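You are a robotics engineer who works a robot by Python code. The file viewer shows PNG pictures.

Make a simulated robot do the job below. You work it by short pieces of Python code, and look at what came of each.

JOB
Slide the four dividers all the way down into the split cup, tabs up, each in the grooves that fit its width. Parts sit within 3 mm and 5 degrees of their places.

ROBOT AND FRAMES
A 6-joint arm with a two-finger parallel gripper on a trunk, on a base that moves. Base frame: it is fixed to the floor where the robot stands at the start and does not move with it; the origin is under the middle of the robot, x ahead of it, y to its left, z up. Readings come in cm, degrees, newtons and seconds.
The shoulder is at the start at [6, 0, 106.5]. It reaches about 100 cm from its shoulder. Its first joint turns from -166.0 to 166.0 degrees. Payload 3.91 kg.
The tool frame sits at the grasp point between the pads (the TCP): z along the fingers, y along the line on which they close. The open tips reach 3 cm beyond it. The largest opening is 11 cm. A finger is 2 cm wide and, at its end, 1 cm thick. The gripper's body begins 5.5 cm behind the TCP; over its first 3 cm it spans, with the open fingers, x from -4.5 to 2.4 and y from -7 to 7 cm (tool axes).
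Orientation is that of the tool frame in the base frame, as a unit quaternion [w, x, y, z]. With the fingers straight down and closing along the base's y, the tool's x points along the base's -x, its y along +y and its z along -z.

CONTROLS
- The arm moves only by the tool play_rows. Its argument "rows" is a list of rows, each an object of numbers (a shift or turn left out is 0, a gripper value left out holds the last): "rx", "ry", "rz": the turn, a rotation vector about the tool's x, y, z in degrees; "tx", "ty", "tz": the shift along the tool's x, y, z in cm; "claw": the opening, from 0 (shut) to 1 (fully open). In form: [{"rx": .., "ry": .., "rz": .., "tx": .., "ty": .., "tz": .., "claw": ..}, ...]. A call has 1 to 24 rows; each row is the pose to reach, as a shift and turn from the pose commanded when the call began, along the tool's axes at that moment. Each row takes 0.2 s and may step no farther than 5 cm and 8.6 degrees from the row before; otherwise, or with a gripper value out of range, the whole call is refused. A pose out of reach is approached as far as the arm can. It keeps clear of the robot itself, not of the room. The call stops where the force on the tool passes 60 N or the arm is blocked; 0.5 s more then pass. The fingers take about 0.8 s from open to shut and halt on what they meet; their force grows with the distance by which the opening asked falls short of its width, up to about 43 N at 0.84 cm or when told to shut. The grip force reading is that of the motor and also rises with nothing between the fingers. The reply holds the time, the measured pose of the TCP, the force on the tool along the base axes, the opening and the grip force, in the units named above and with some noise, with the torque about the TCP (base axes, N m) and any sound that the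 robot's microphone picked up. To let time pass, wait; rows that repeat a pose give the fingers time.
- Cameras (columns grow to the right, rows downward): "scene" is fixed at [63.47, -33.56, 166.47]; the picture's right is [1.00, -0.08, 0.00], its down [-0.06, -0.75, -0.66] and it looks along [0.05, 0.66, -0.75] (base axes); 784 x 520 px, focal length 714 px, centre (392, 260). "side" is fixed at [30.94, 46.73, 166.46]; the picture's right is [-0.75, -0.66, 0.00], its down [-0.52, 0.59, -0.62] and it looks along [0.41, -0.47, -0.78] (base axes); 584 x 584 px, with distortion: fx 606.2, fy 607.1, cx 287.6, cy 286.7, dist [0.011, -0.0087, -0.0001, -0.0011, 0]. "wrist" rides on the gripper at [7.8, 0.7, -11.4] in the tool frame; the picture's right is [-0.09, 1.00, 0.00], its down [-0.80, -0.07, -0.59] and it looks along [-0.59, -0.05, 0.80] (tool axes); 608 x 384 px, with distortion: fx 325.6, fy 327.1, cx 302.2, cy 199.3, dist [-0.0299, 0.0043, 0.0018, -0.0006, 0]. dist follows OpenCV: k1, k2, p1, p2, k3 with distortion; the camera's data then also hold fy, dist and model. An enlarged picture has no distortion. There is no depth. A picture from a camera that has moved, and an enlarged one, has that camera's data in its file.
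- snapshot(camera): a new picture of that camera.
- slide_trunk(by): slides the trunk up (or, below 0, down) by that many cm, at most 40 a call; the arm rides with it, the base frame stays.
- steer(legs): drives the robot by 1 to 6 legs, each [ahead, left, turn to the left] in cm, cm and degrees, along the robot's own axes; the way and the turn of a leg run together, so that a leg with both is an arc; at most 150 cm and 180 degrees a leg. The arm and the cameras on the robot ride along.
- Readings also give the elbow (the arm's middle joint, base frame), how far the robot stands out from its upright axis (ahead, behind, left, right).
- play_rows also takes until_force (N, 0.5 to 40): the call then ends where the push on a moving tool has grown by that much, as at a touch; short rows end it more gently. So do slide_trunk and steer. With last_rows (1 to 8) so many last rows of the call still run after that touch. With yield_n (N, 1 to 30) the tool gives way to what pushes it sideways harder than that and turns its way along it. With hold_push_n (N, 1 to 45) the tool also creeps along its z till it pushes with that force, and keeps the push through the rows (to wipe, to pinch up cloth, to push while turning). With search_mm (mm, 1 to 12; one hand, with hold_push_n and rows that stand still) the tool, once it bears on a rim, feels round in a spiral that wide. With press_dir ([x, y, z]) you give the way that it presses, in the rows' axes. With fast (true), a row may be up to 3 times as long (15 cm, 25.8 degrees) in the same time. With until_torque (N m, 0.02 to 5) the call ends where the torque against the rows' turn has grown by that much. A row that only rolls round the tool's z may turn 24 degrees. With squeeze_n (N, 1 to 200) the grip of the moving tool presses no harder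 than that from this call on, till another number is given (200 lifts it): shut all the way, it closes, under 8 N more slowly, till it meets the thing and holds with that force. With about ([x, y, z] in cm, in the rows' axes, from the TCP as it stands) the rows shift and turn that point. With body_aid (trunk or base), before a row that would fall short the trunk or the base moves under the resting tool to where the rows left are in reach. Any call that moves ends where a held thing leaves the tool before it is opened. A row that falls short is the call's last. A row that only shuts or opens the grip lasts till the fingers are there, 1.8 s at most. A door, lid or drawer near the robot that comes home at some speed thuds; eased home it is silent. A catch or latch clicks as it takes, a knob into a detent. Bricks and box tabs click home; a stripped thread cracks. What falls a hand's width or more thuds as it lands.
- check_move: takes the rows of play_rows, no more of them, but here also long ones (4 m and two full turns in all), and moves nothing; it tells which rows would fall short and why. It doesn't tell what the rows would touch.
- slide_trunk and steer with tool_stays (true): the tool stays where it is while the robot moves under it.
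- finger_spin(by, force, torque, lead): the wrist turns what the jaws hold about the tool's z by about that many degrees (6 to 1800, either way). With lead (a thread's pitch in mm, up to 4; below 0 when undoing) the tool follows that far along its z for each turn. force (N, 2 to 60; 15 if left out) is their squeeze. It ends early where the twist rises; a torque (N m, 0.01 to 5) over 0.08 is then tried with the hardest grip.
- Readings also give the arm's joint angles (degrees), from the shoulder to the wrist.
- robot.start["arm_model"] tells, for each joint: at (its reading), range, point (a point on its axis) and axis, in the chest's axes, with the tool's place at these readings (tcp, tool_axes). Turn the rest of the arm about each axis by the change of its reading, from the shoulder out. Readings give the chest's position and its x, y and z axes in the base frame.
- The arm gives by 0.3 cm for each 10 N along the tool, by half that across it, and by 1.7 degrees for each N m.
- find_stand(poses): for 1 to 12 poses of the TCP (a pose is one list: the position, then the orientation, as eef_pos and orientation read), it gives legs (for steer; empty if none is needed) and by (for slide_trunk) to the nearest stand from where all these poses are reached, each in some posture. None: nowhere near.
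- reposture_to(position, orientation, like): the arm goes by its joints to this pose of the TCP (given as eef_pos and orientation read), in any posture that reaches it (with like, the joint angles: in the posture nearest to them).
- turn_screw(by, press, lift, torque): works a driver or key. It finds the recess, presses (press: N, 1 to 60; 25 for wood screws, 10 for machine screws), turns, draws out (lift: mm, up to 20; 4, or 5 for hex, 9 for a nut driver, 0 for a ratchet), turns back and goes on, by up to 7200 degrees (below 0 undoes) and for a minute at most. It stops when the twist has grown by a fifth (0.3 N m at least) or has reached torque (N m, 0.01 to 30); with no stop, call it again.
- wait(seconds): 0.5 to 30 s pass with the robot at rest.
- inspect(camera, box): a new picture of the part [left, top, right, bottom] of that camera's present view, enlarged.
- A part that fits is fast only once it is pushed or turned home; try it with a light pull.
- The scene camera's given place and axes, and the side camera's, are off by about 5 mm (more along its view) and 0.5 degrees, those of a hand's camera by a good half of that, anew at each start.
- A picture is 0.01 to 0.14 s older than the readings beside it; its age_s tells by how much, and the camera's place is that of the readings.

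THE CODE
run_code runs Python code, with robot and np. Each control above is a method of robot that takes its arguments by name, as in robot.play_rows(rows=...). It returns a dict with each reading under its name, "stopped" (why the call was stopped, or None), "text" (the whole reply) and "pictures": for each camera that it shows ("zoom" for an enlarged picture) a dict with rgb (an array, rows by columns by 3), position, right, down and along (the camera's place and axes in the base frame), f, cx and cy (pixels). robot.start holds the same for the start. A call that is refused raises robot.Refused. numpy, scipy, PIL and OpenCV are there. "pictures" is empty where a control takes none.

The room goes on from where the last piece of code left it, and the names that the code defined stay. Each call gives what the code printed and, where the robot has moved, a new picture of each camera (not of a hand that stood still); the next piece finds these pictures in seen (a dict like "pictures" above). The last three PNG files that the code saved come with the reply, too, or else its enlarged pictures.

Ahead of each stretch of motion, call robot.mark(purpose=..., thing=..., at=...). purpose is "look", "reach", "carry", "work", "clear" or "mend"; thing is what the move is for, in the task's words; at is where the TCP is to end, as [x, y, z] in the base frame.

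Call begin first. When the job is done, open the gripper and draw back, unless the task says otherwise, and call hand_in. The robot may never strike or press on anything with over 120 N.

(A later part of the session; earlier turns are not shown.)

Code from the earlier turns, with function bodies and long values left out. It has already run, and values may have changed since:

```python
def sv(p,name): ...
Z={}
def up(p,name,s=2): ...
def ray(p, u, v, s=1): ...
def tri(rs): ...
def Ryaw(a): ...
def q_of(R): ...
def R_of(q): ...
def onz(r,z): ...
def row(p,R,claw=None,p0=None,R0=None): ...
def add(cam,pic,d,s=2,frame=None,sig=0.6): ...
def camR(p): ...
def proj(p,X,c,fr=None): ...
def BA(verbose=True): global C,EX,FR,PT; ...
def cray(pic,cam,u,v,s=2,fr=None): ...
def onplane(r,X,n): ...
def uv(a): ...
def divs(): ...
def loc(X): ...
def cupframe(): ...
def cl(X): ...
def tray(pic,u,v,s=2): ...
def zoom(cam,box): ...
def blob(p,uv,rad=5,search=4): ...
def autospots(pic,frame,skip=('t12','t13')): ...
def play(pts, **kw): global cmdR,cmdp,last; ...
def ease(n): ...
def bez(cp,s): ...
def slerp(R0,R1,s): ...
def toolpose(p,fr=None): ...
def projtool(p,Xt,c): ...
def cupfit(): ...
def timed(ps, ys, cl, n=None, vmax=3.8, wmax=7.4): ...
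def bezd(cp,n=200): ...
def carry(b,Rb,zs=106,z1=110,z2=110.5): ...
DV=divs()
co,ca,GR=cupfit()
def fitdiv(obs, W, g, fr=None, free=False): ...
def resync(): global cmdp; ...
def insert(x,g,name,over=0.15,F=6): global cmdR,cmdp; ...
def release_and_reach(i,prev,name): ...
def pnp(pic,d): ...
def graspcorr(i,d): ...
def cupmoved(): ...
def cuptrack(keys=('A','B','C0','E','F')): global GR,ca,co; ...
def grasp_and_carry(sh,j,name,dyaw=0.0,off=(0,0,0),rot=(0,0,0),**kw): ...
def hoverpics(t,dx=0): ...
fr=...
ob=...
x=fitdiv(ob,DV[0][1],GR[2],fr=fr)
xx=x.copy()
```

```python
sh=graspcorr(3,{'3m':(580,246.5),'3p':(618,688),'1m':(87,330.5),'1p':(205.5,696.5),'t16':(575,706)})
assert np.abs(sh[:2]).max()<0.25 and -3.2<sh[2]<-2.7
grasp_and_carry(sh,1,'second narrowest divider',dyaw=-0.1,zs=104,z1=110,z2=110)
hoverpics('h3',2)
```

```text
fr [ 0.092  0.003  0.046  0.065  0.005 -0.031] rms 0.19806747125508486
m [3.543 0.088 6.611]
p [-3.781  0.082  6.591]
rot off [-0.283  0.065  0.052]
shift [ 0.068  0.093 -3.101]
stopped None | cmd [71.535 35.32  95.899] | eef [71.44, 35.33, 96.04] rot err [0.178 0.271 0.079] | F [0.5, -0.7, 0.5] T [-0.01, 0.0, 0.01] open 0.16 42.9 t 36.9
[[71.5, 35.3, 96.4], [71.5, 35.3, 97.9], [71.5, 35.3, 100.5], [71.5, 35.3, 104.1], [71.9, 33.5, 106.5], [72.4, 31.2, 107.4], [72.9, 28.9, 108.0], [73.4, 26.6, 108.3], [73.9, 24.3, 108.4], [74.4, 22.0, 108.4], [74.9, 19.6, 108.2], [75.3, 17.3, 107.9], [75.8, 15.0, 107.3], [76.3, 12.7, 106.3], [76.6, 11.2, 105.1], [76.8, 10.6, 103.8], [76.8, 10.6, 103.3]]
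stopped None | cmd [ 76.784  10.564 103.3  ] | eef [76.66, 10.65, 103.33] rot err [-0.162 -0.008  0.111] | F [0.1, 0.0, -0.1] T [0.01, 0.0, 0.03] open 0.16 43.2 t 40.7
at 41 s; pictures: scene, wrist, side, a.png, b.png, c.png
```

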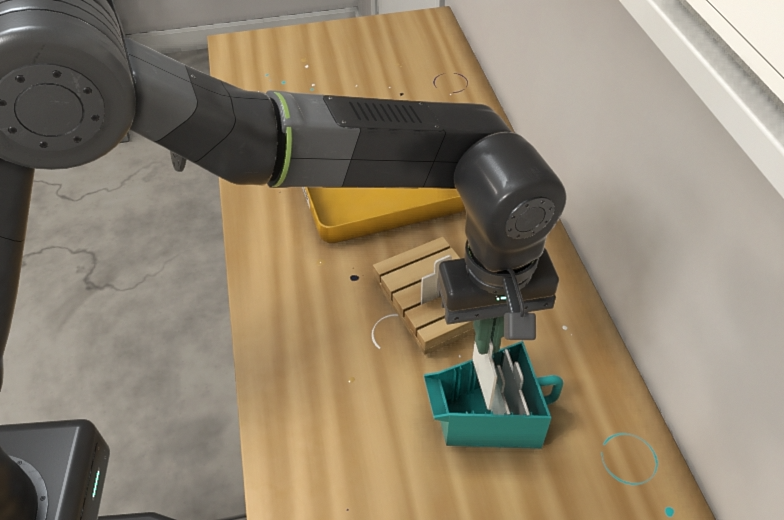

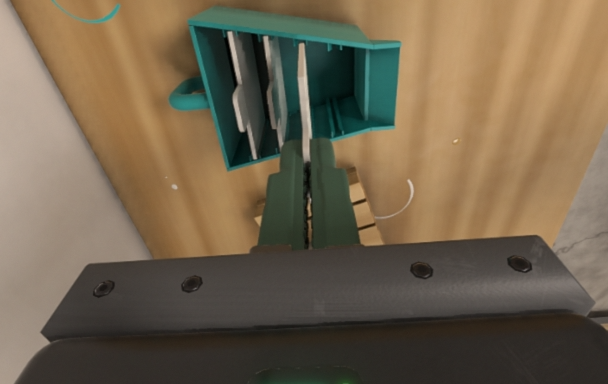

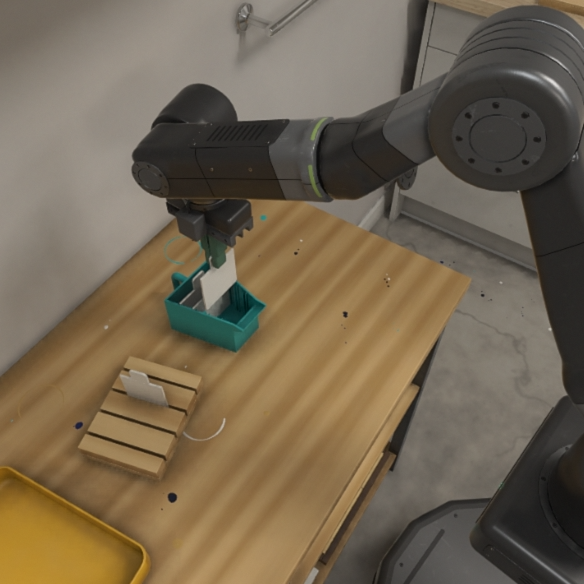

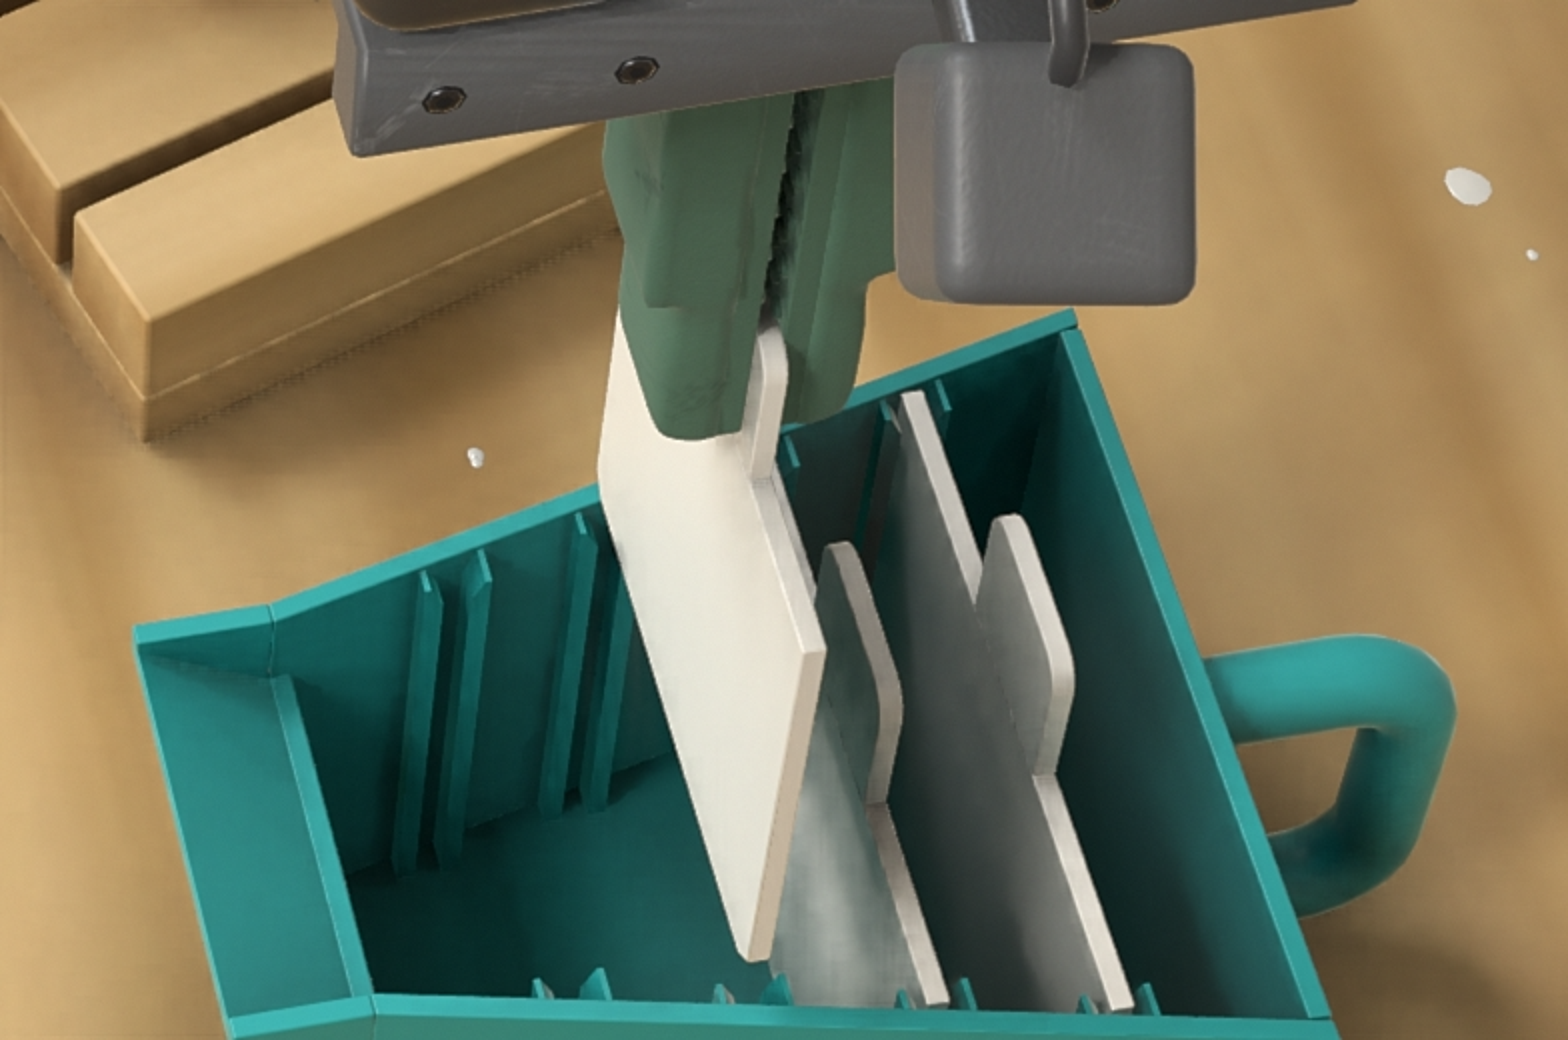

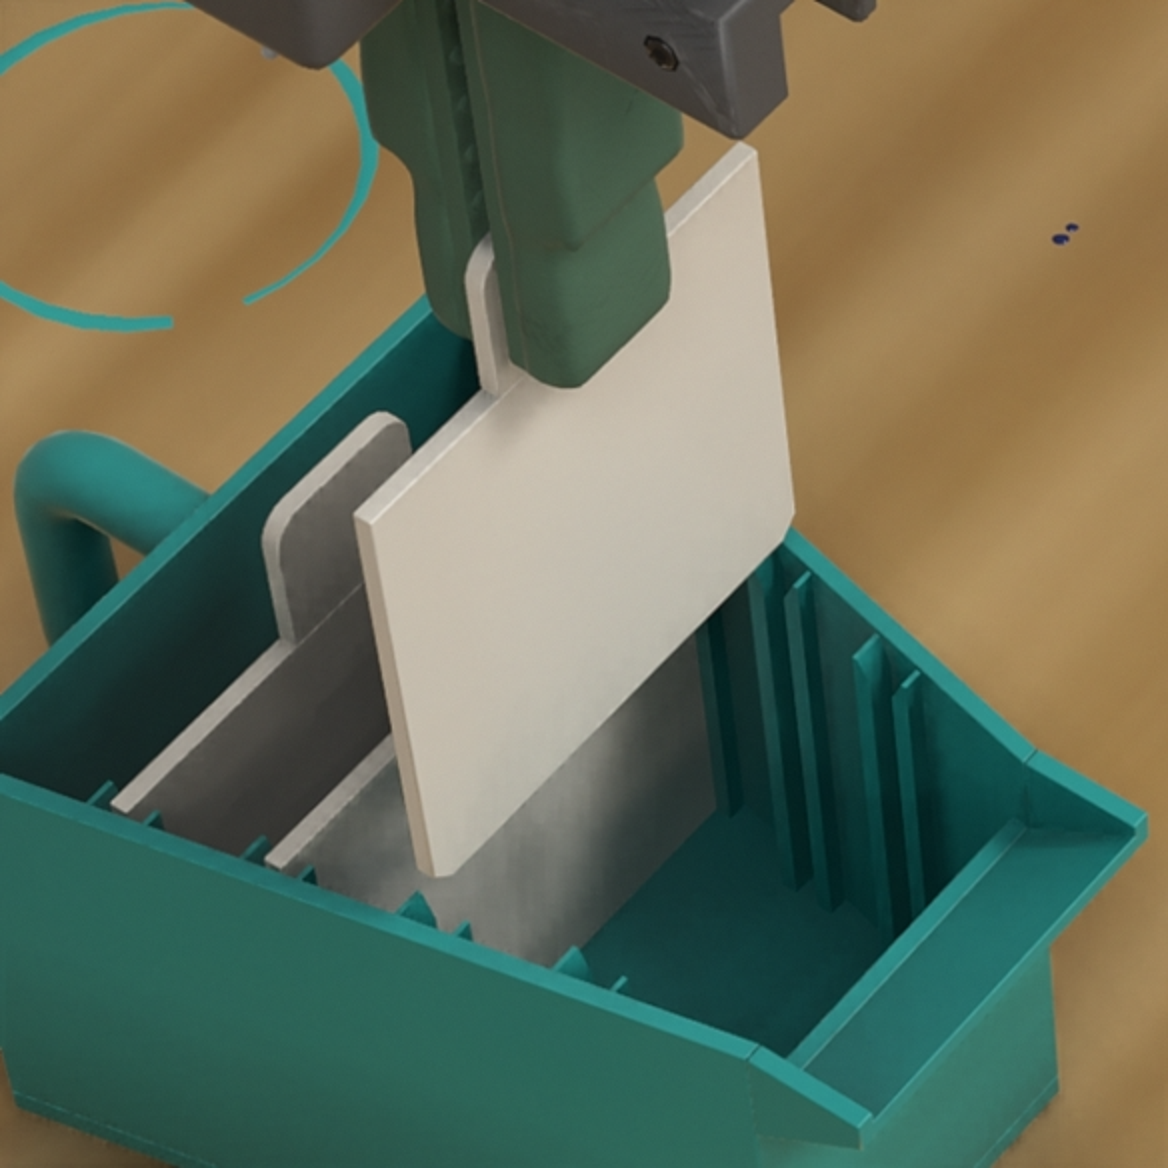

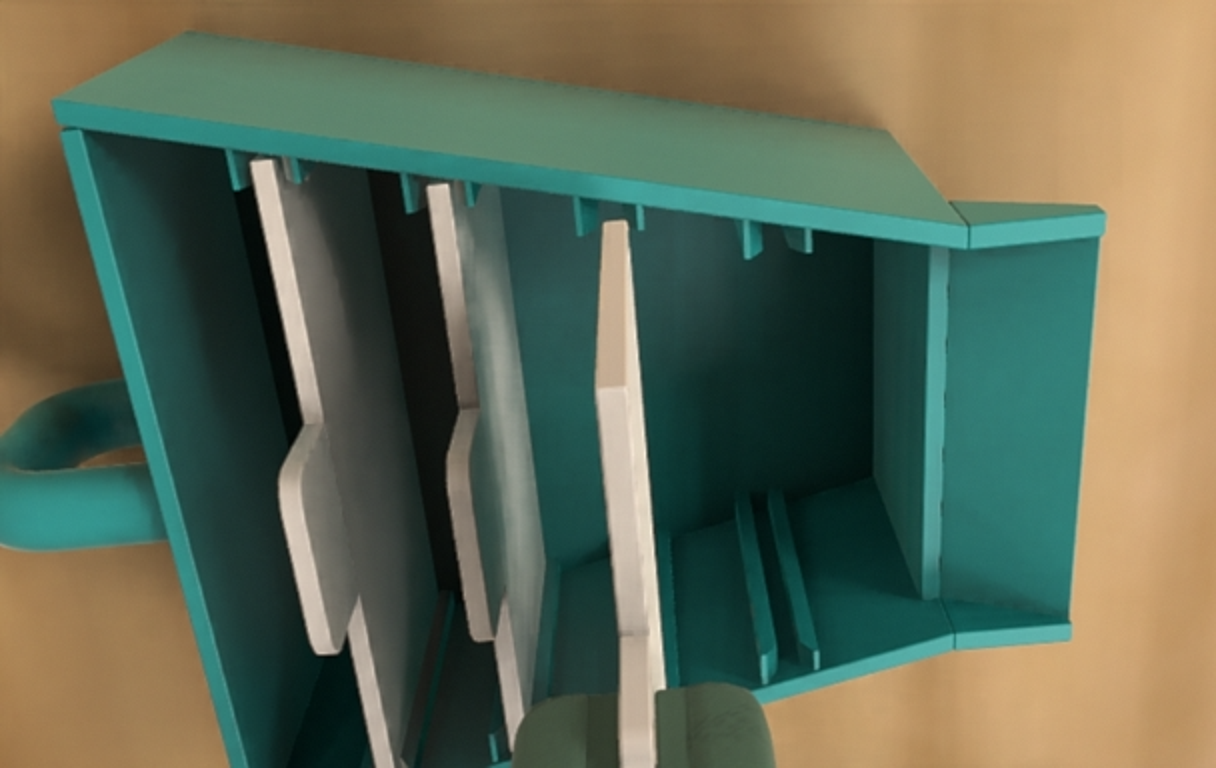

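```python
cuptrack()
fr=pnp('h3w',{'B':(51,101),'D':(955,649),'F':(1106,213),'E':(1071,639),'m8':(235,190),'m6':(408,212),'m4':(579,235),'m3':(642,230),'m2':(747,258),'m1':(809,252),'p1':(817,651),'p2':(764,656)})
ob=[('h3s','scene',k,q) for k,q in [((-1,-1,0),(803,655)),((1,-1,0),(826,652)),((-1,-1,1),(748,962)),((1,-1,1),(769,959)),((-1,-1,2),(738,951)),((-1,1,1),(597,468)),((-1,1,2),(601,497))]]
ob+=[('h3i','side',k,q) for k,q in [((-1,-1,0),(756,151)),((1,-1,0),(740,142)),((-1,1,0),(370,523)),((1,1,0),(354,514)),((-1,-1,1),(795,511)),((-1,-1,2),(783,541)),((-1,1,1),(436,877)),((1,1,1),(420,869)),((-1,1,2),(453,875))]]
x=fitdiv(ob,DV[3][1],GR[1])
ob+=[('h3w','wrist',k,q) for k,q in [((-1,-1,0),(625,387)),((1,-1,0),(596,389)),((-1,-1,1),(627,220)),((1,-1,1),(604,222))]]
x=fitdiv(ob,DV[3][1],GR[1],fr=fr)
assert np.abs(x[:2]).max()<0.25 and np.abs(x[3:]).max()<1
xx=x.copy(); xx[[0,1]]*=0.7; xx[3:]*=0.7
r=insert(xx,GR[1],'second narrowest divider')
Z['i3w']=zoom('wrist',[130,20,450,222]);Z['i3i']=zoom('side',[155,235,275,355])
up(Z['i3w'],'a.png');up(Z['i3i'],'b.png')
```

```text
cup moved [ 0.085 -0.151 -0.043] ['A', 'B', 'C0', 'E', 'F'] max res 0.39567247497217295
fr [ 0.056 -0.021 -0.03  -0.068 -0.044 -0.076] rms 0.2741249711542428
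bottom centre (axis,width,up) [-0.106 -0.039  0.822] rot [ 0.013  0.126 -0.005] [] rms 0.4988866963201708 max 1.2366409923304218
bottom centre (axis,width,up) [-0.107 -0.04   0.826] rot [-0.063  0.146 -0.006] [] rms 0.52449060379698 max 1.4722474721072558
shift [0.054 0.025 0.   ] depth 8.18929326438753 20
stopped None | cmd [76.837 10.588 94.961] | eef [76.82, 10.52, 95.18] rot err [-0.131  0.012 -0.055] | F [0.5, -1.2, 2.6] T [-0.02, 0.0, -0.01] open 0.16 43.2 t 44.9
time_s: 44.9
eef_pos: [76.82, 10.52, 95.18]
orientation: [0.0, 0.741, -0.672, 0.001]
force: [0.5, -1.2, 2.6]
wrist_torque: [-0.02, 0.0, -0.01]
opening: 0.16
gripper_force: 43.2
joint angles: [-16.5, 50.6, 0.0, 68.5, -0.1, 60.8, -79.1]
elbow: [47.09, 8.57, 137.54]
joints allow a turn about the tool's z of: [250.0, -90.0]
trunk travel left (down, up): [-48.0, 6.0]
robot x, y, heading: [12.27, 0.01, -0.2]
stands out: [70.5, 28.0, 28.0, 28.0]
chest position: [12.23, 0.03, 106.43]
chest axes: [[1.0, -0.001, -0.0014], [0.001, 1.0, -0.0005], [0.0014, 0.0005, 1.0]]
tool [76.805 10.538 95.227] cmd [76.837 10.588 94.961]
at 45 s; pictures: scene, wrist, side, a.png, b.png
```

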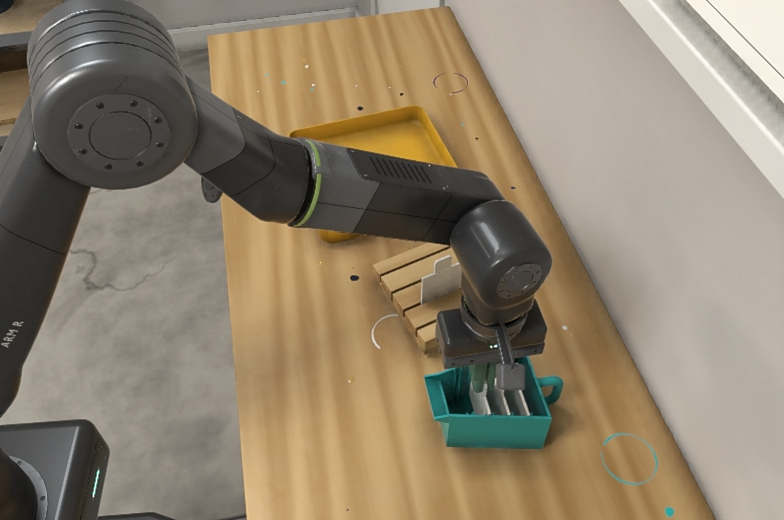

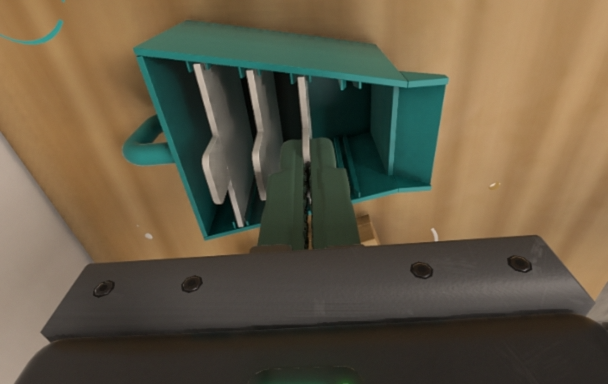

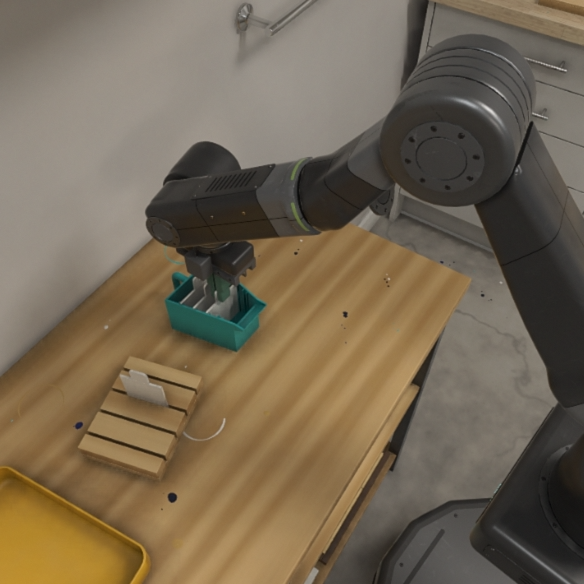

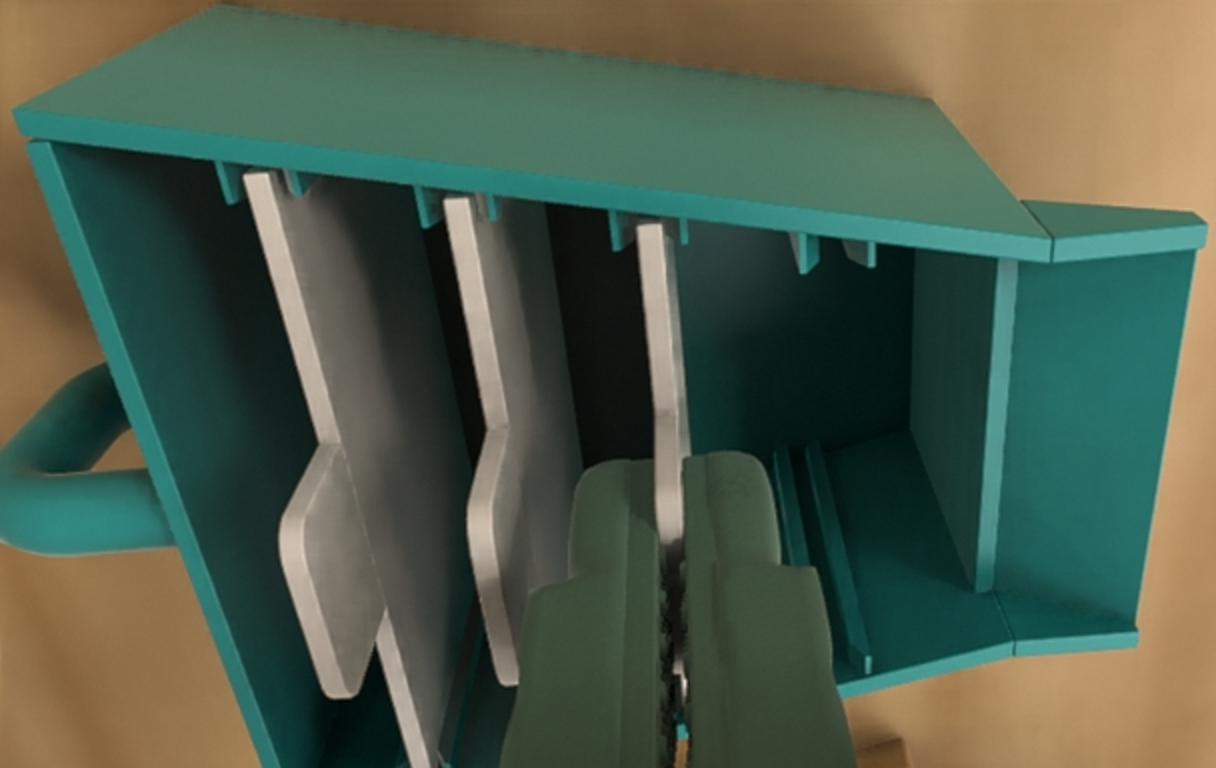

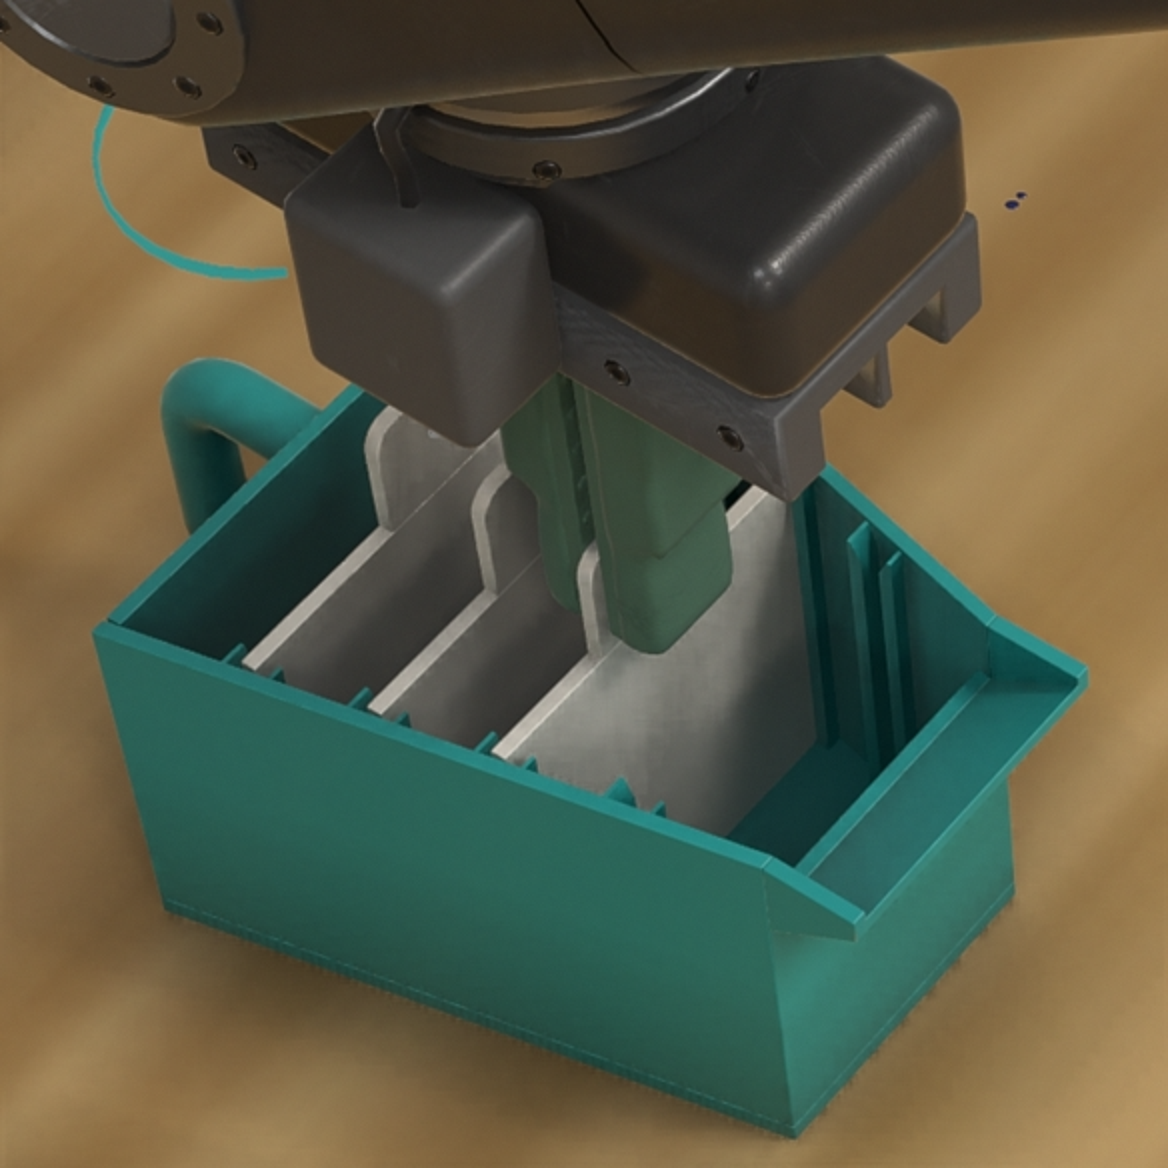

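```python
release_and_reach(1,'second narrowest divider','narrowest divider')
up(cuptrack(),'b.png')
```

```text
stopped None | cmd [76.837 10.588 94.961] | eef [76.79, 10.7, 94.99] rot err [-0.216  0.089 -0.055] | F [0.9, -0.3, 0.8] T [0.02, -0.01, 0.0] open 1.25 0.0 t 45.7
[[76.8, 10.6, 95.5], [76.8, 10.6, 96.9], [76.8, 11.2, 98.9], [76.5, 12.9, 99.7], [76.3, 14.6, 100.1], [76.0, 16.3, 100.4], [75.8, 18.0, 100.6], [75.6, 19.7, 100.8], [75.3, 21.4, 100.8], [75.1, 23.2, 100.8], [74.8, 24.9, 100.7], [74.6, 26.6, 100.4], [74.4, 27.8, 100.0], [74.3, 28.5, 99.5], [74.3, 28.6, 99.0]]
stopped None | cmd [74.311 28.619 99.   ] | eef [74.31, 28.57, 99.05] rot err [-0.294  0.29  -0.133] | F [0.1, -0.2, -0.3] T [0.0, 0.04, 0.01] open 1.85 0.1 t 49.1
[74.306 28.648 99.028]
0m [307.28  232.013]
0p [410.861 726.176]
1m [575.861 280.265]
1p [609.538 664.28 ]
3m [1106.607  191.78 ]
3p [1034.943  656.681]
t17 [177.786 272.251]
cup moved [ 0.099 -0.266  0.192] ['A', 'B', 'C0', 'E', 'F'] max res 0.30963036660835996
at 49 s; pictures: scene, wrist, side, a.png, b.png
```

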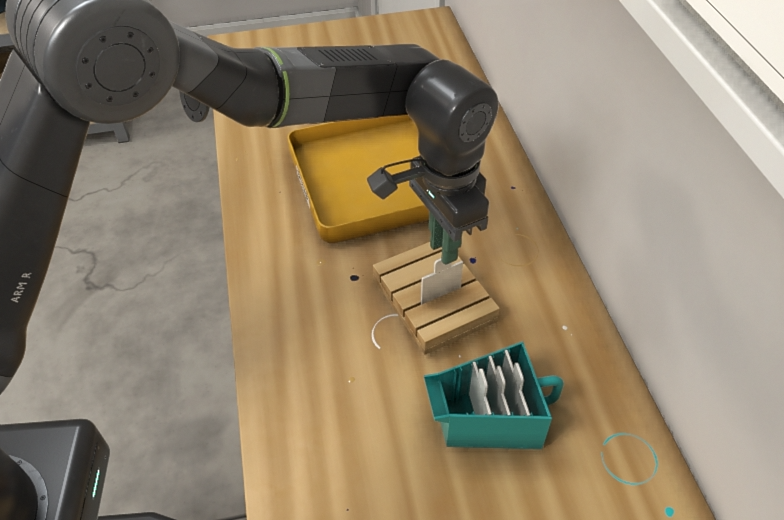

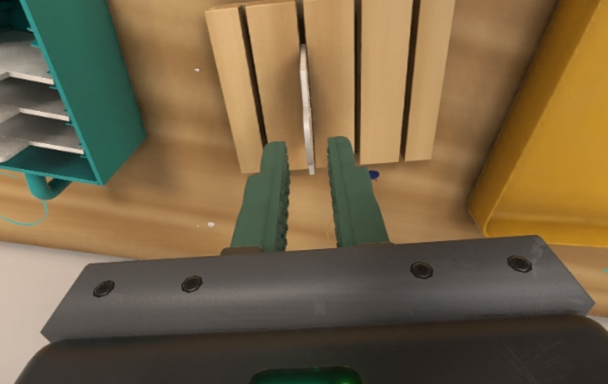

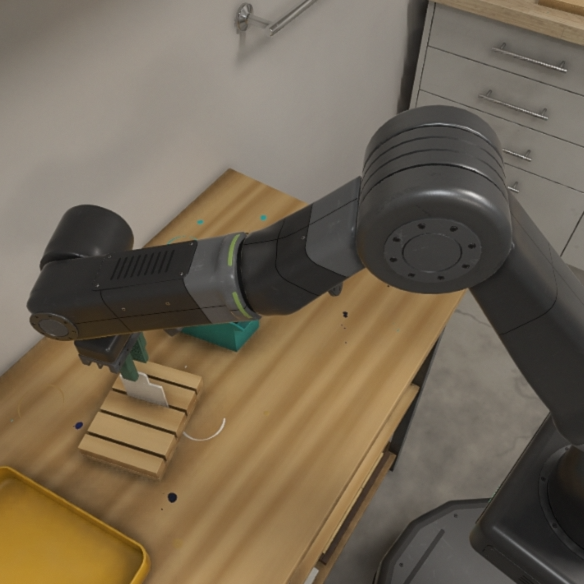

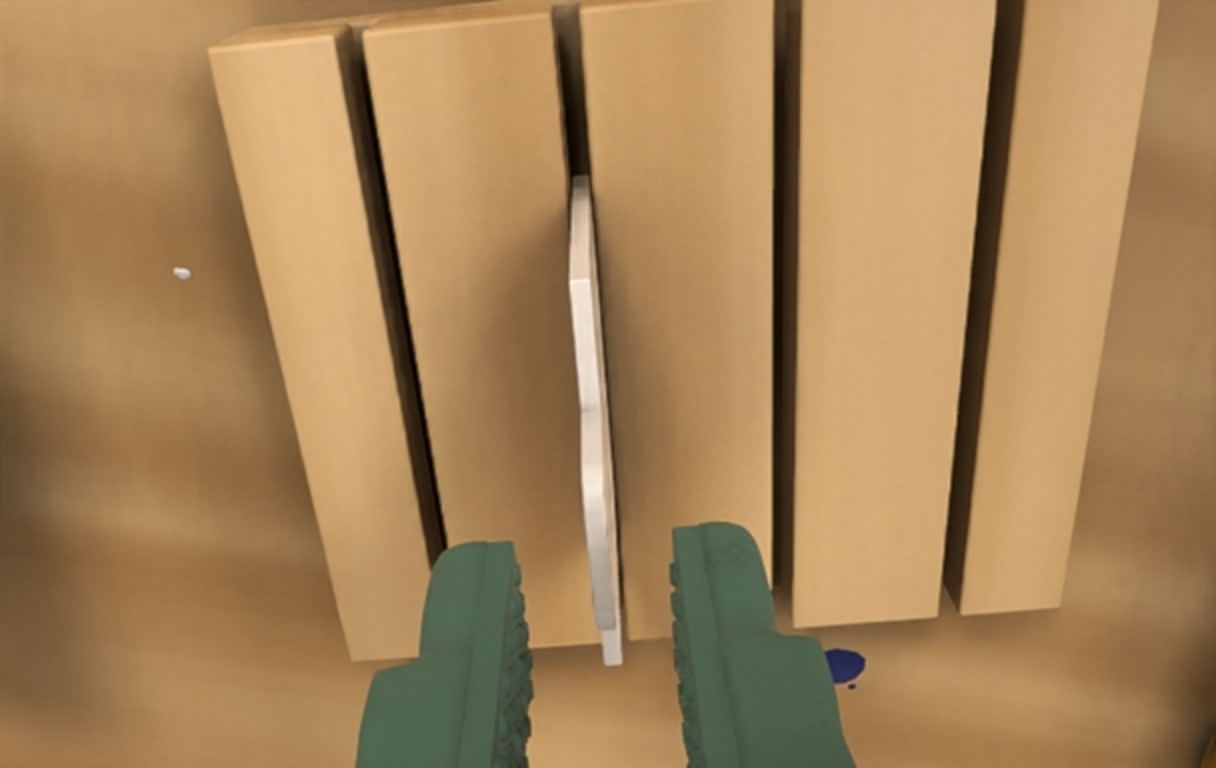

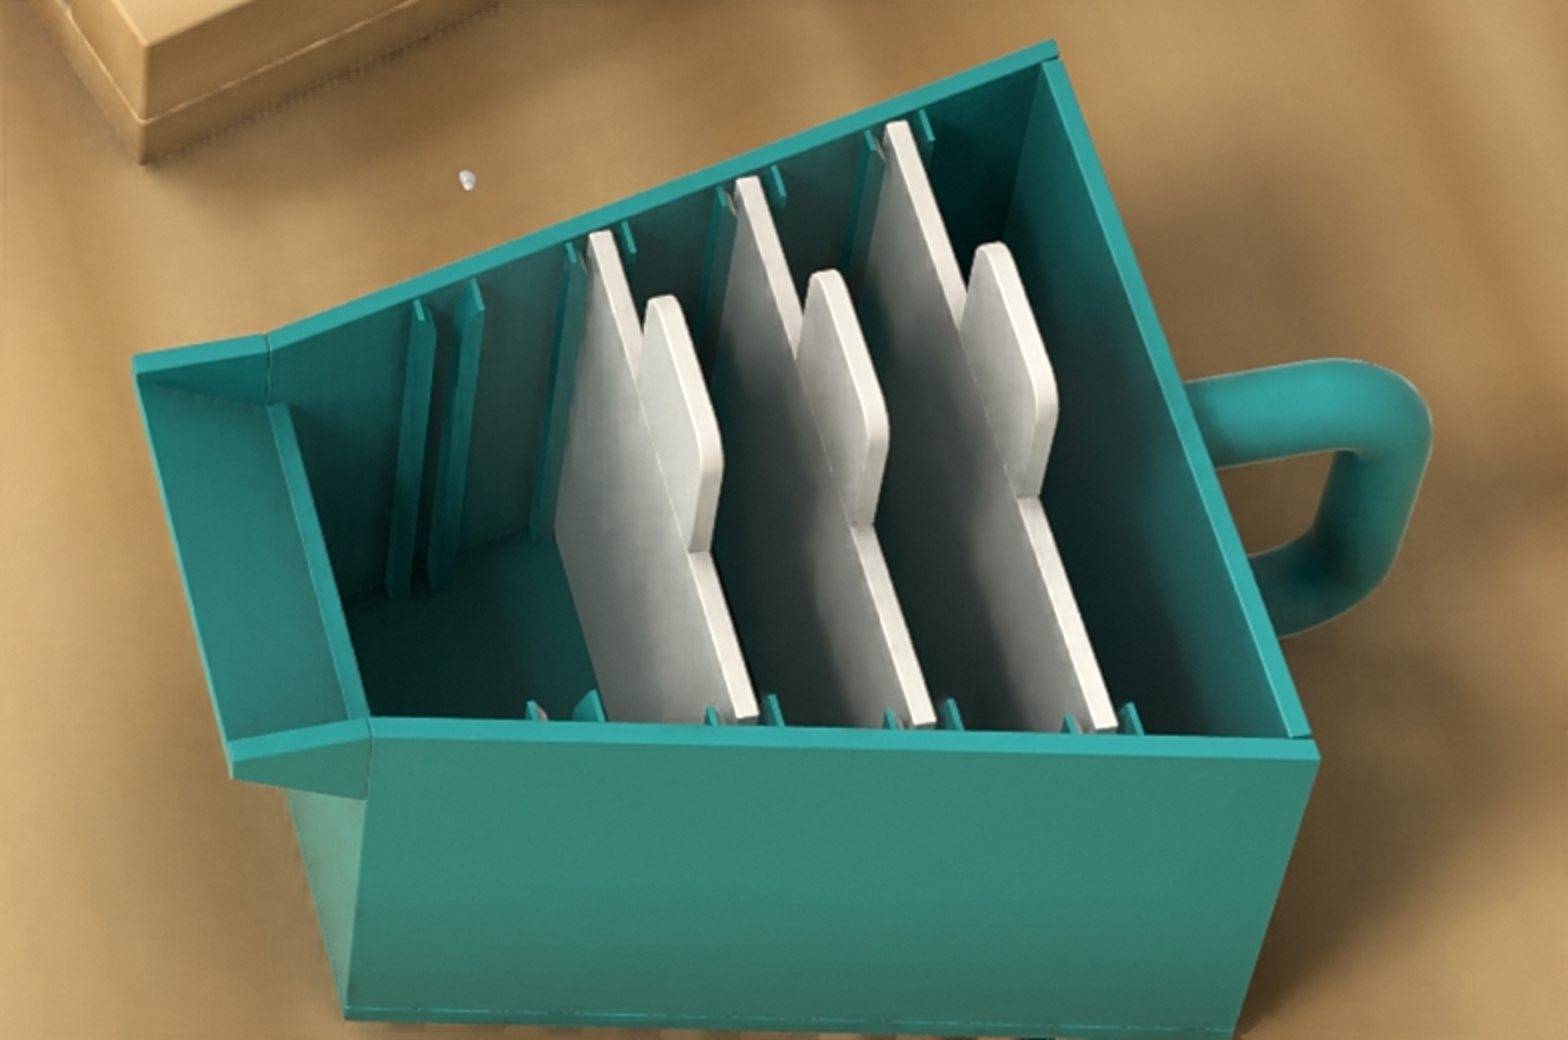

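```python
sh=graspcorr(1,{'1m':(579.5,280),'1p':(613,664),'t17':(181.5,273),'t16':(852,686.5)})
assert np.abs(sh[:2]).max()<0.25 and -3.2<sh[2]<-2.7
grasp_and_carry(sh,0,'narrowest divider',dyaw=-0.1,off=(0.03,0.05,0),zs=101,z1=106,z2=108)
hoverpics('h4',3)
```

```text
fr [ 0.026 -0.031  0.03  -0.066  0.049 -0.025] rms 0.09009909368486552
m [3.12  0.045 6.536]
p [-3.221  0.03   6.51 ]
rot off [-0.331  0.209  0.136]
shift [ 0.008  0.017 -3.023]
stopped None | cmd [74.319 28.636 95.977] | eef [74.27, 28.8, 96.08] rot err [ 0.132  0.495 -0.033] | F [-0.8, 0.2, -0.4] T [0.06, 0.04, -0.03] open 0.16 43.0 t 50.9
[[74.3, 28.6, 96.5], [74.3, 28.6, 97.9], [74.3, 28.6, 100.4], [74.3, 27.5, 103.0], [74.4, 25.9, 104.1], [74.4, 24.1, 104.8], [74.4, 22.4, 105.3], [74.5, 20.7, 105.6], [74.5, 19.0, 105.8], [74.5, 17.3, 105.9], [74.5, 15.6, 105.9], [74.6, 13.9, 105.8], [74.6, 12.1, 105.3], [74.6, 11.0, 104.7], [74.6, 10.3, 103.8], [74.6, 10.3, 103.3]]
stopped None | cmd [ 74.638  10.262 103.3  ] | eef [74.58, 10.26, 103.41] rot err [-0.008  0.162 -0.126] | F [1.0, 1.3, -0.3] T [0.01, 0.02, -0.02] open 0.16 42.8 t 54.6
at 55 s; pictures: scene, wrist, side, a.png, b.png, c.png
```

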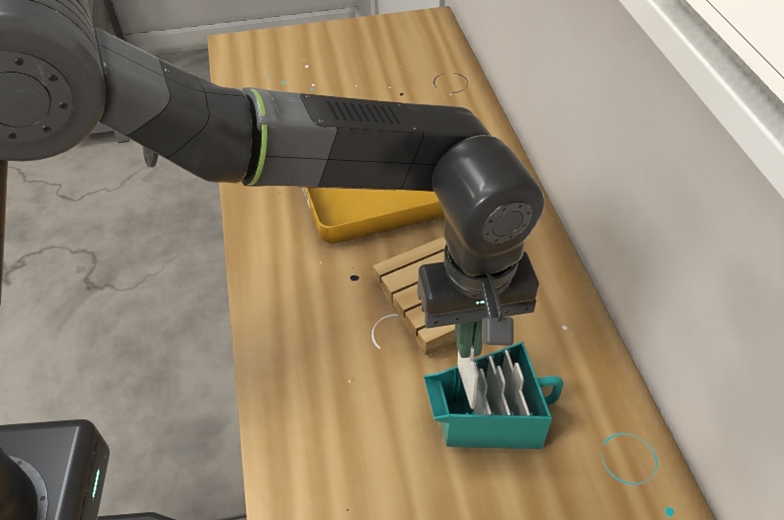

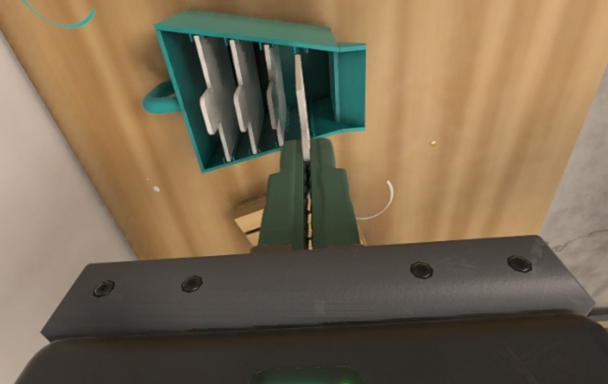

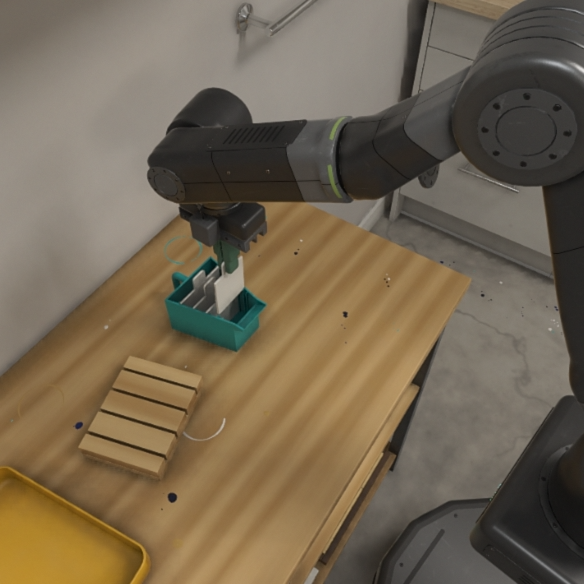

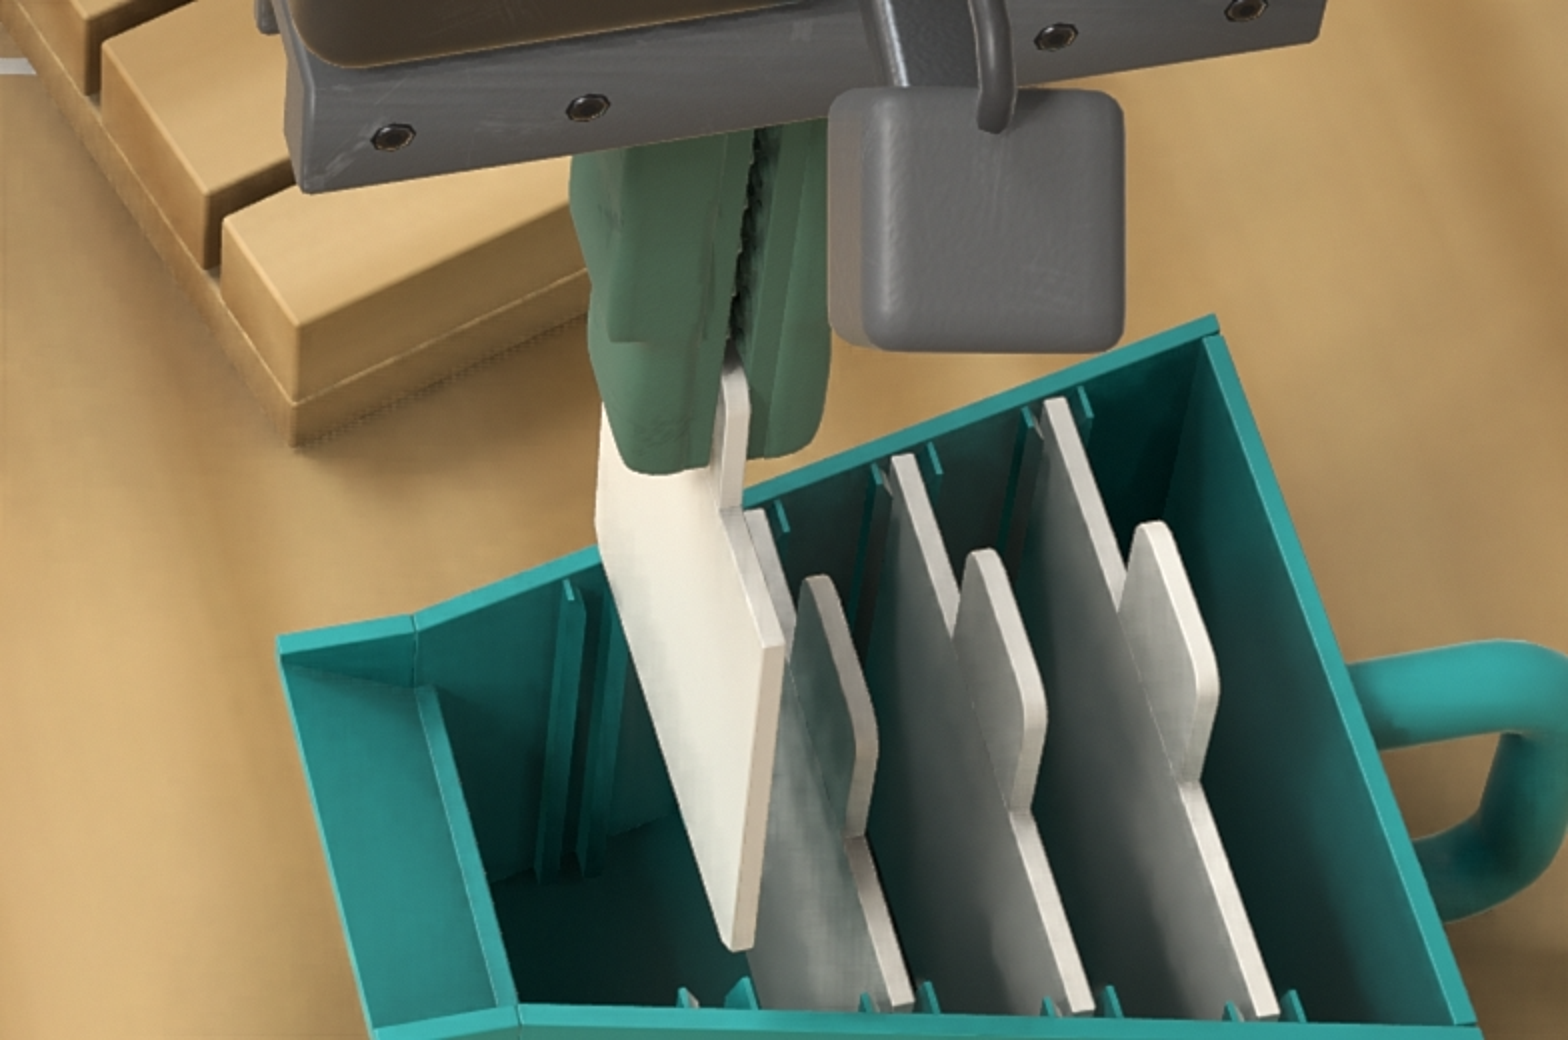

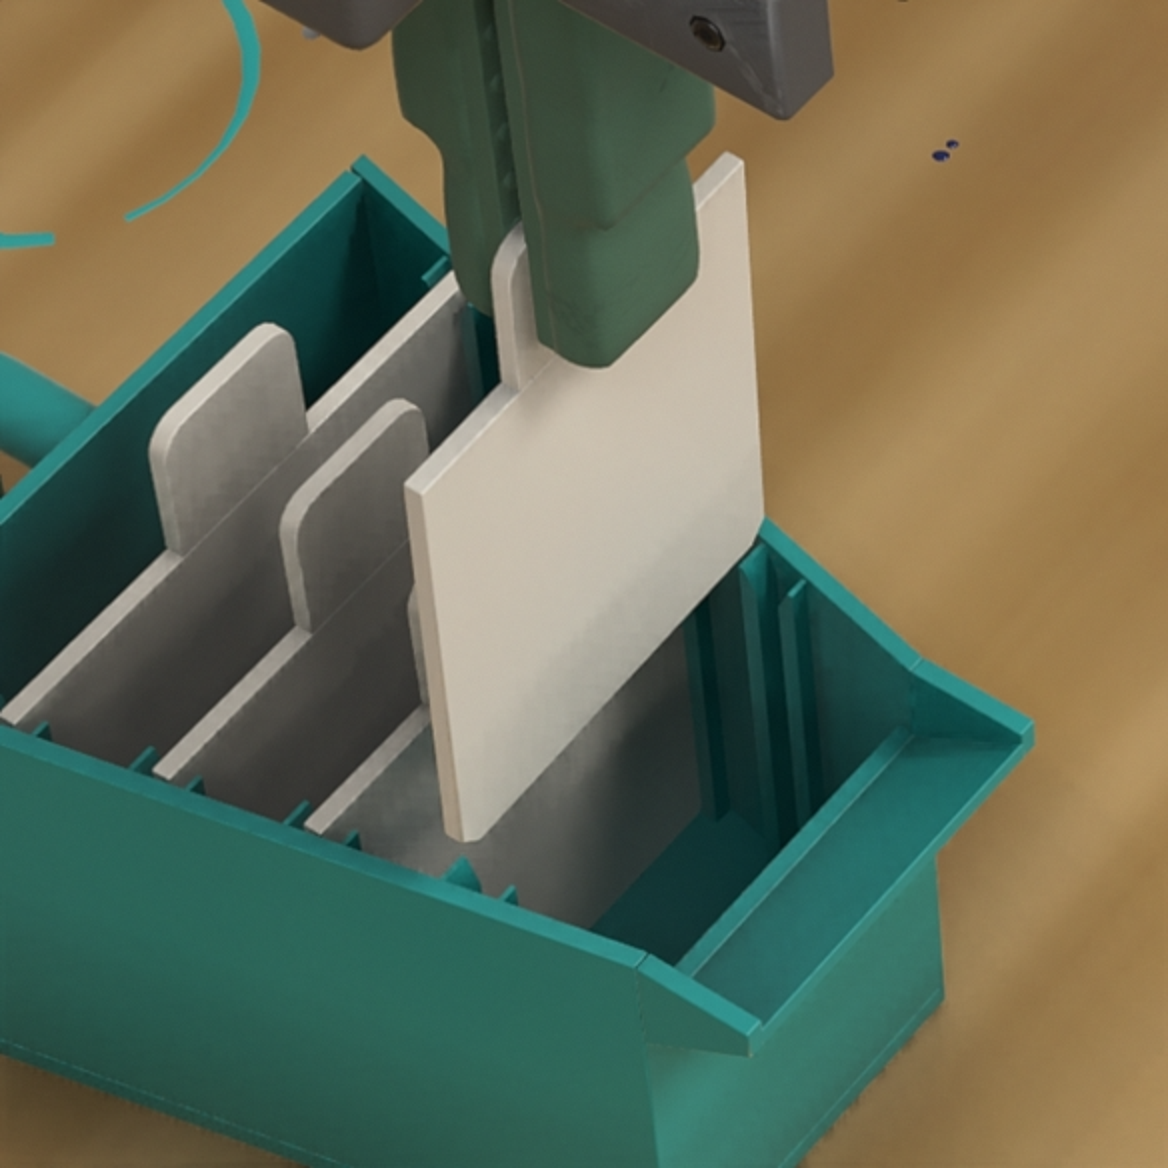

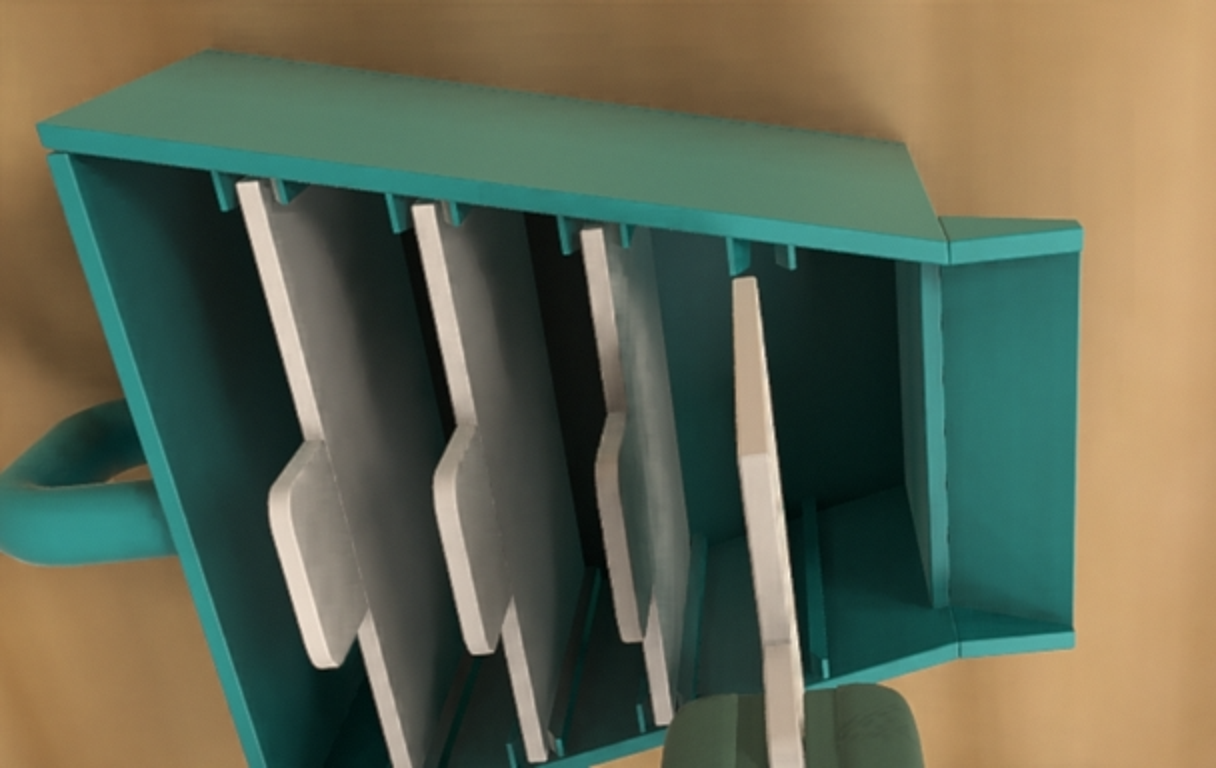

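```python
cuptrack()
fr=pnp('h4w',{'B':(36,125),'D':(959,658),'F':(1083,229),'E':(1075,647),'m8':(222,210),'m6':(394,233),'m4':(564,254),'m2':(731,275),'m1':(793,269),'p1':(826,660)})
ob=[('h4s','scene',k,q) for k,q in [((-1,-1,0),(762,648)),((1,-1,0),(785,645)),((-1,-1,1),(733,951)),((1,-1,1),(754,948)),((-1,-1,2),(723,940)),((-1,1,1),(595,525)),((-1,1,2),(599,555))]]
ob+=[('h4i','side',k,q) for k,q in [((-1,-1,0),(743,161)),((1,-1,0),(727,152)),((-1,1,0),(420,494)),((1,1,0),(404,485)),((-1,-1,1),(765,515)),((-1,-1,2),(753,545)),((-1,1,1),(463,842)),((1,1,1),(447,834)),((-1,1,2),(480,839))]]
x=fitdiv(ob,DV[1][1],GR[0])
ob+=[('h4w','wrist',k,q) for k,q in [((-1,-1,0),(768,454)),((1,-1,0),(739,456)),((-1,-1,1),(756,277)),((1,-1,1),(733,279))]]
x=fitdiv(ob,DV[1][1],GR[0],fr=fr)
tp,tR=toolpose(Z['h4w'],fr); ce,cn=uv(ca); print('tool rel groove',(tp-GR[0])@ce,(tp-GR[0])@cn,tp[2],(tR*Ryaw(ca+90).inv()).as_rotvec(degrees=True))
up(zoom('wrist',[250,105,370,181]),'a.png')
```

```text
cup moved [ 0.098 -0.266  0.188] ['A', 'B', 'C0', 'E', 'F'] max res 0.2756172690992571
fr [-0.062 -0.003 -0.004 -0.042 -0.063 -0.085] rms 0.37708129090769016
bottom centre (axis,width,up) [0.16  0.095 0.837] rot [ 0.154 -1.257  1.142] [] rms 0.7096753972231543 max 1.6148196845903158
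bottom centre (axis,width,up) [0.157 0.098 0.843] rot [ 0.134 -1.267  1.117] [] rms 0.6821678424193256 max 1.399364338155351
tool rel groove -0.044151118733731315 0.013399348714189805 103.39009083583014 [-0.04   0.128 -0.298]
at 55 s; pictures: a.png
```

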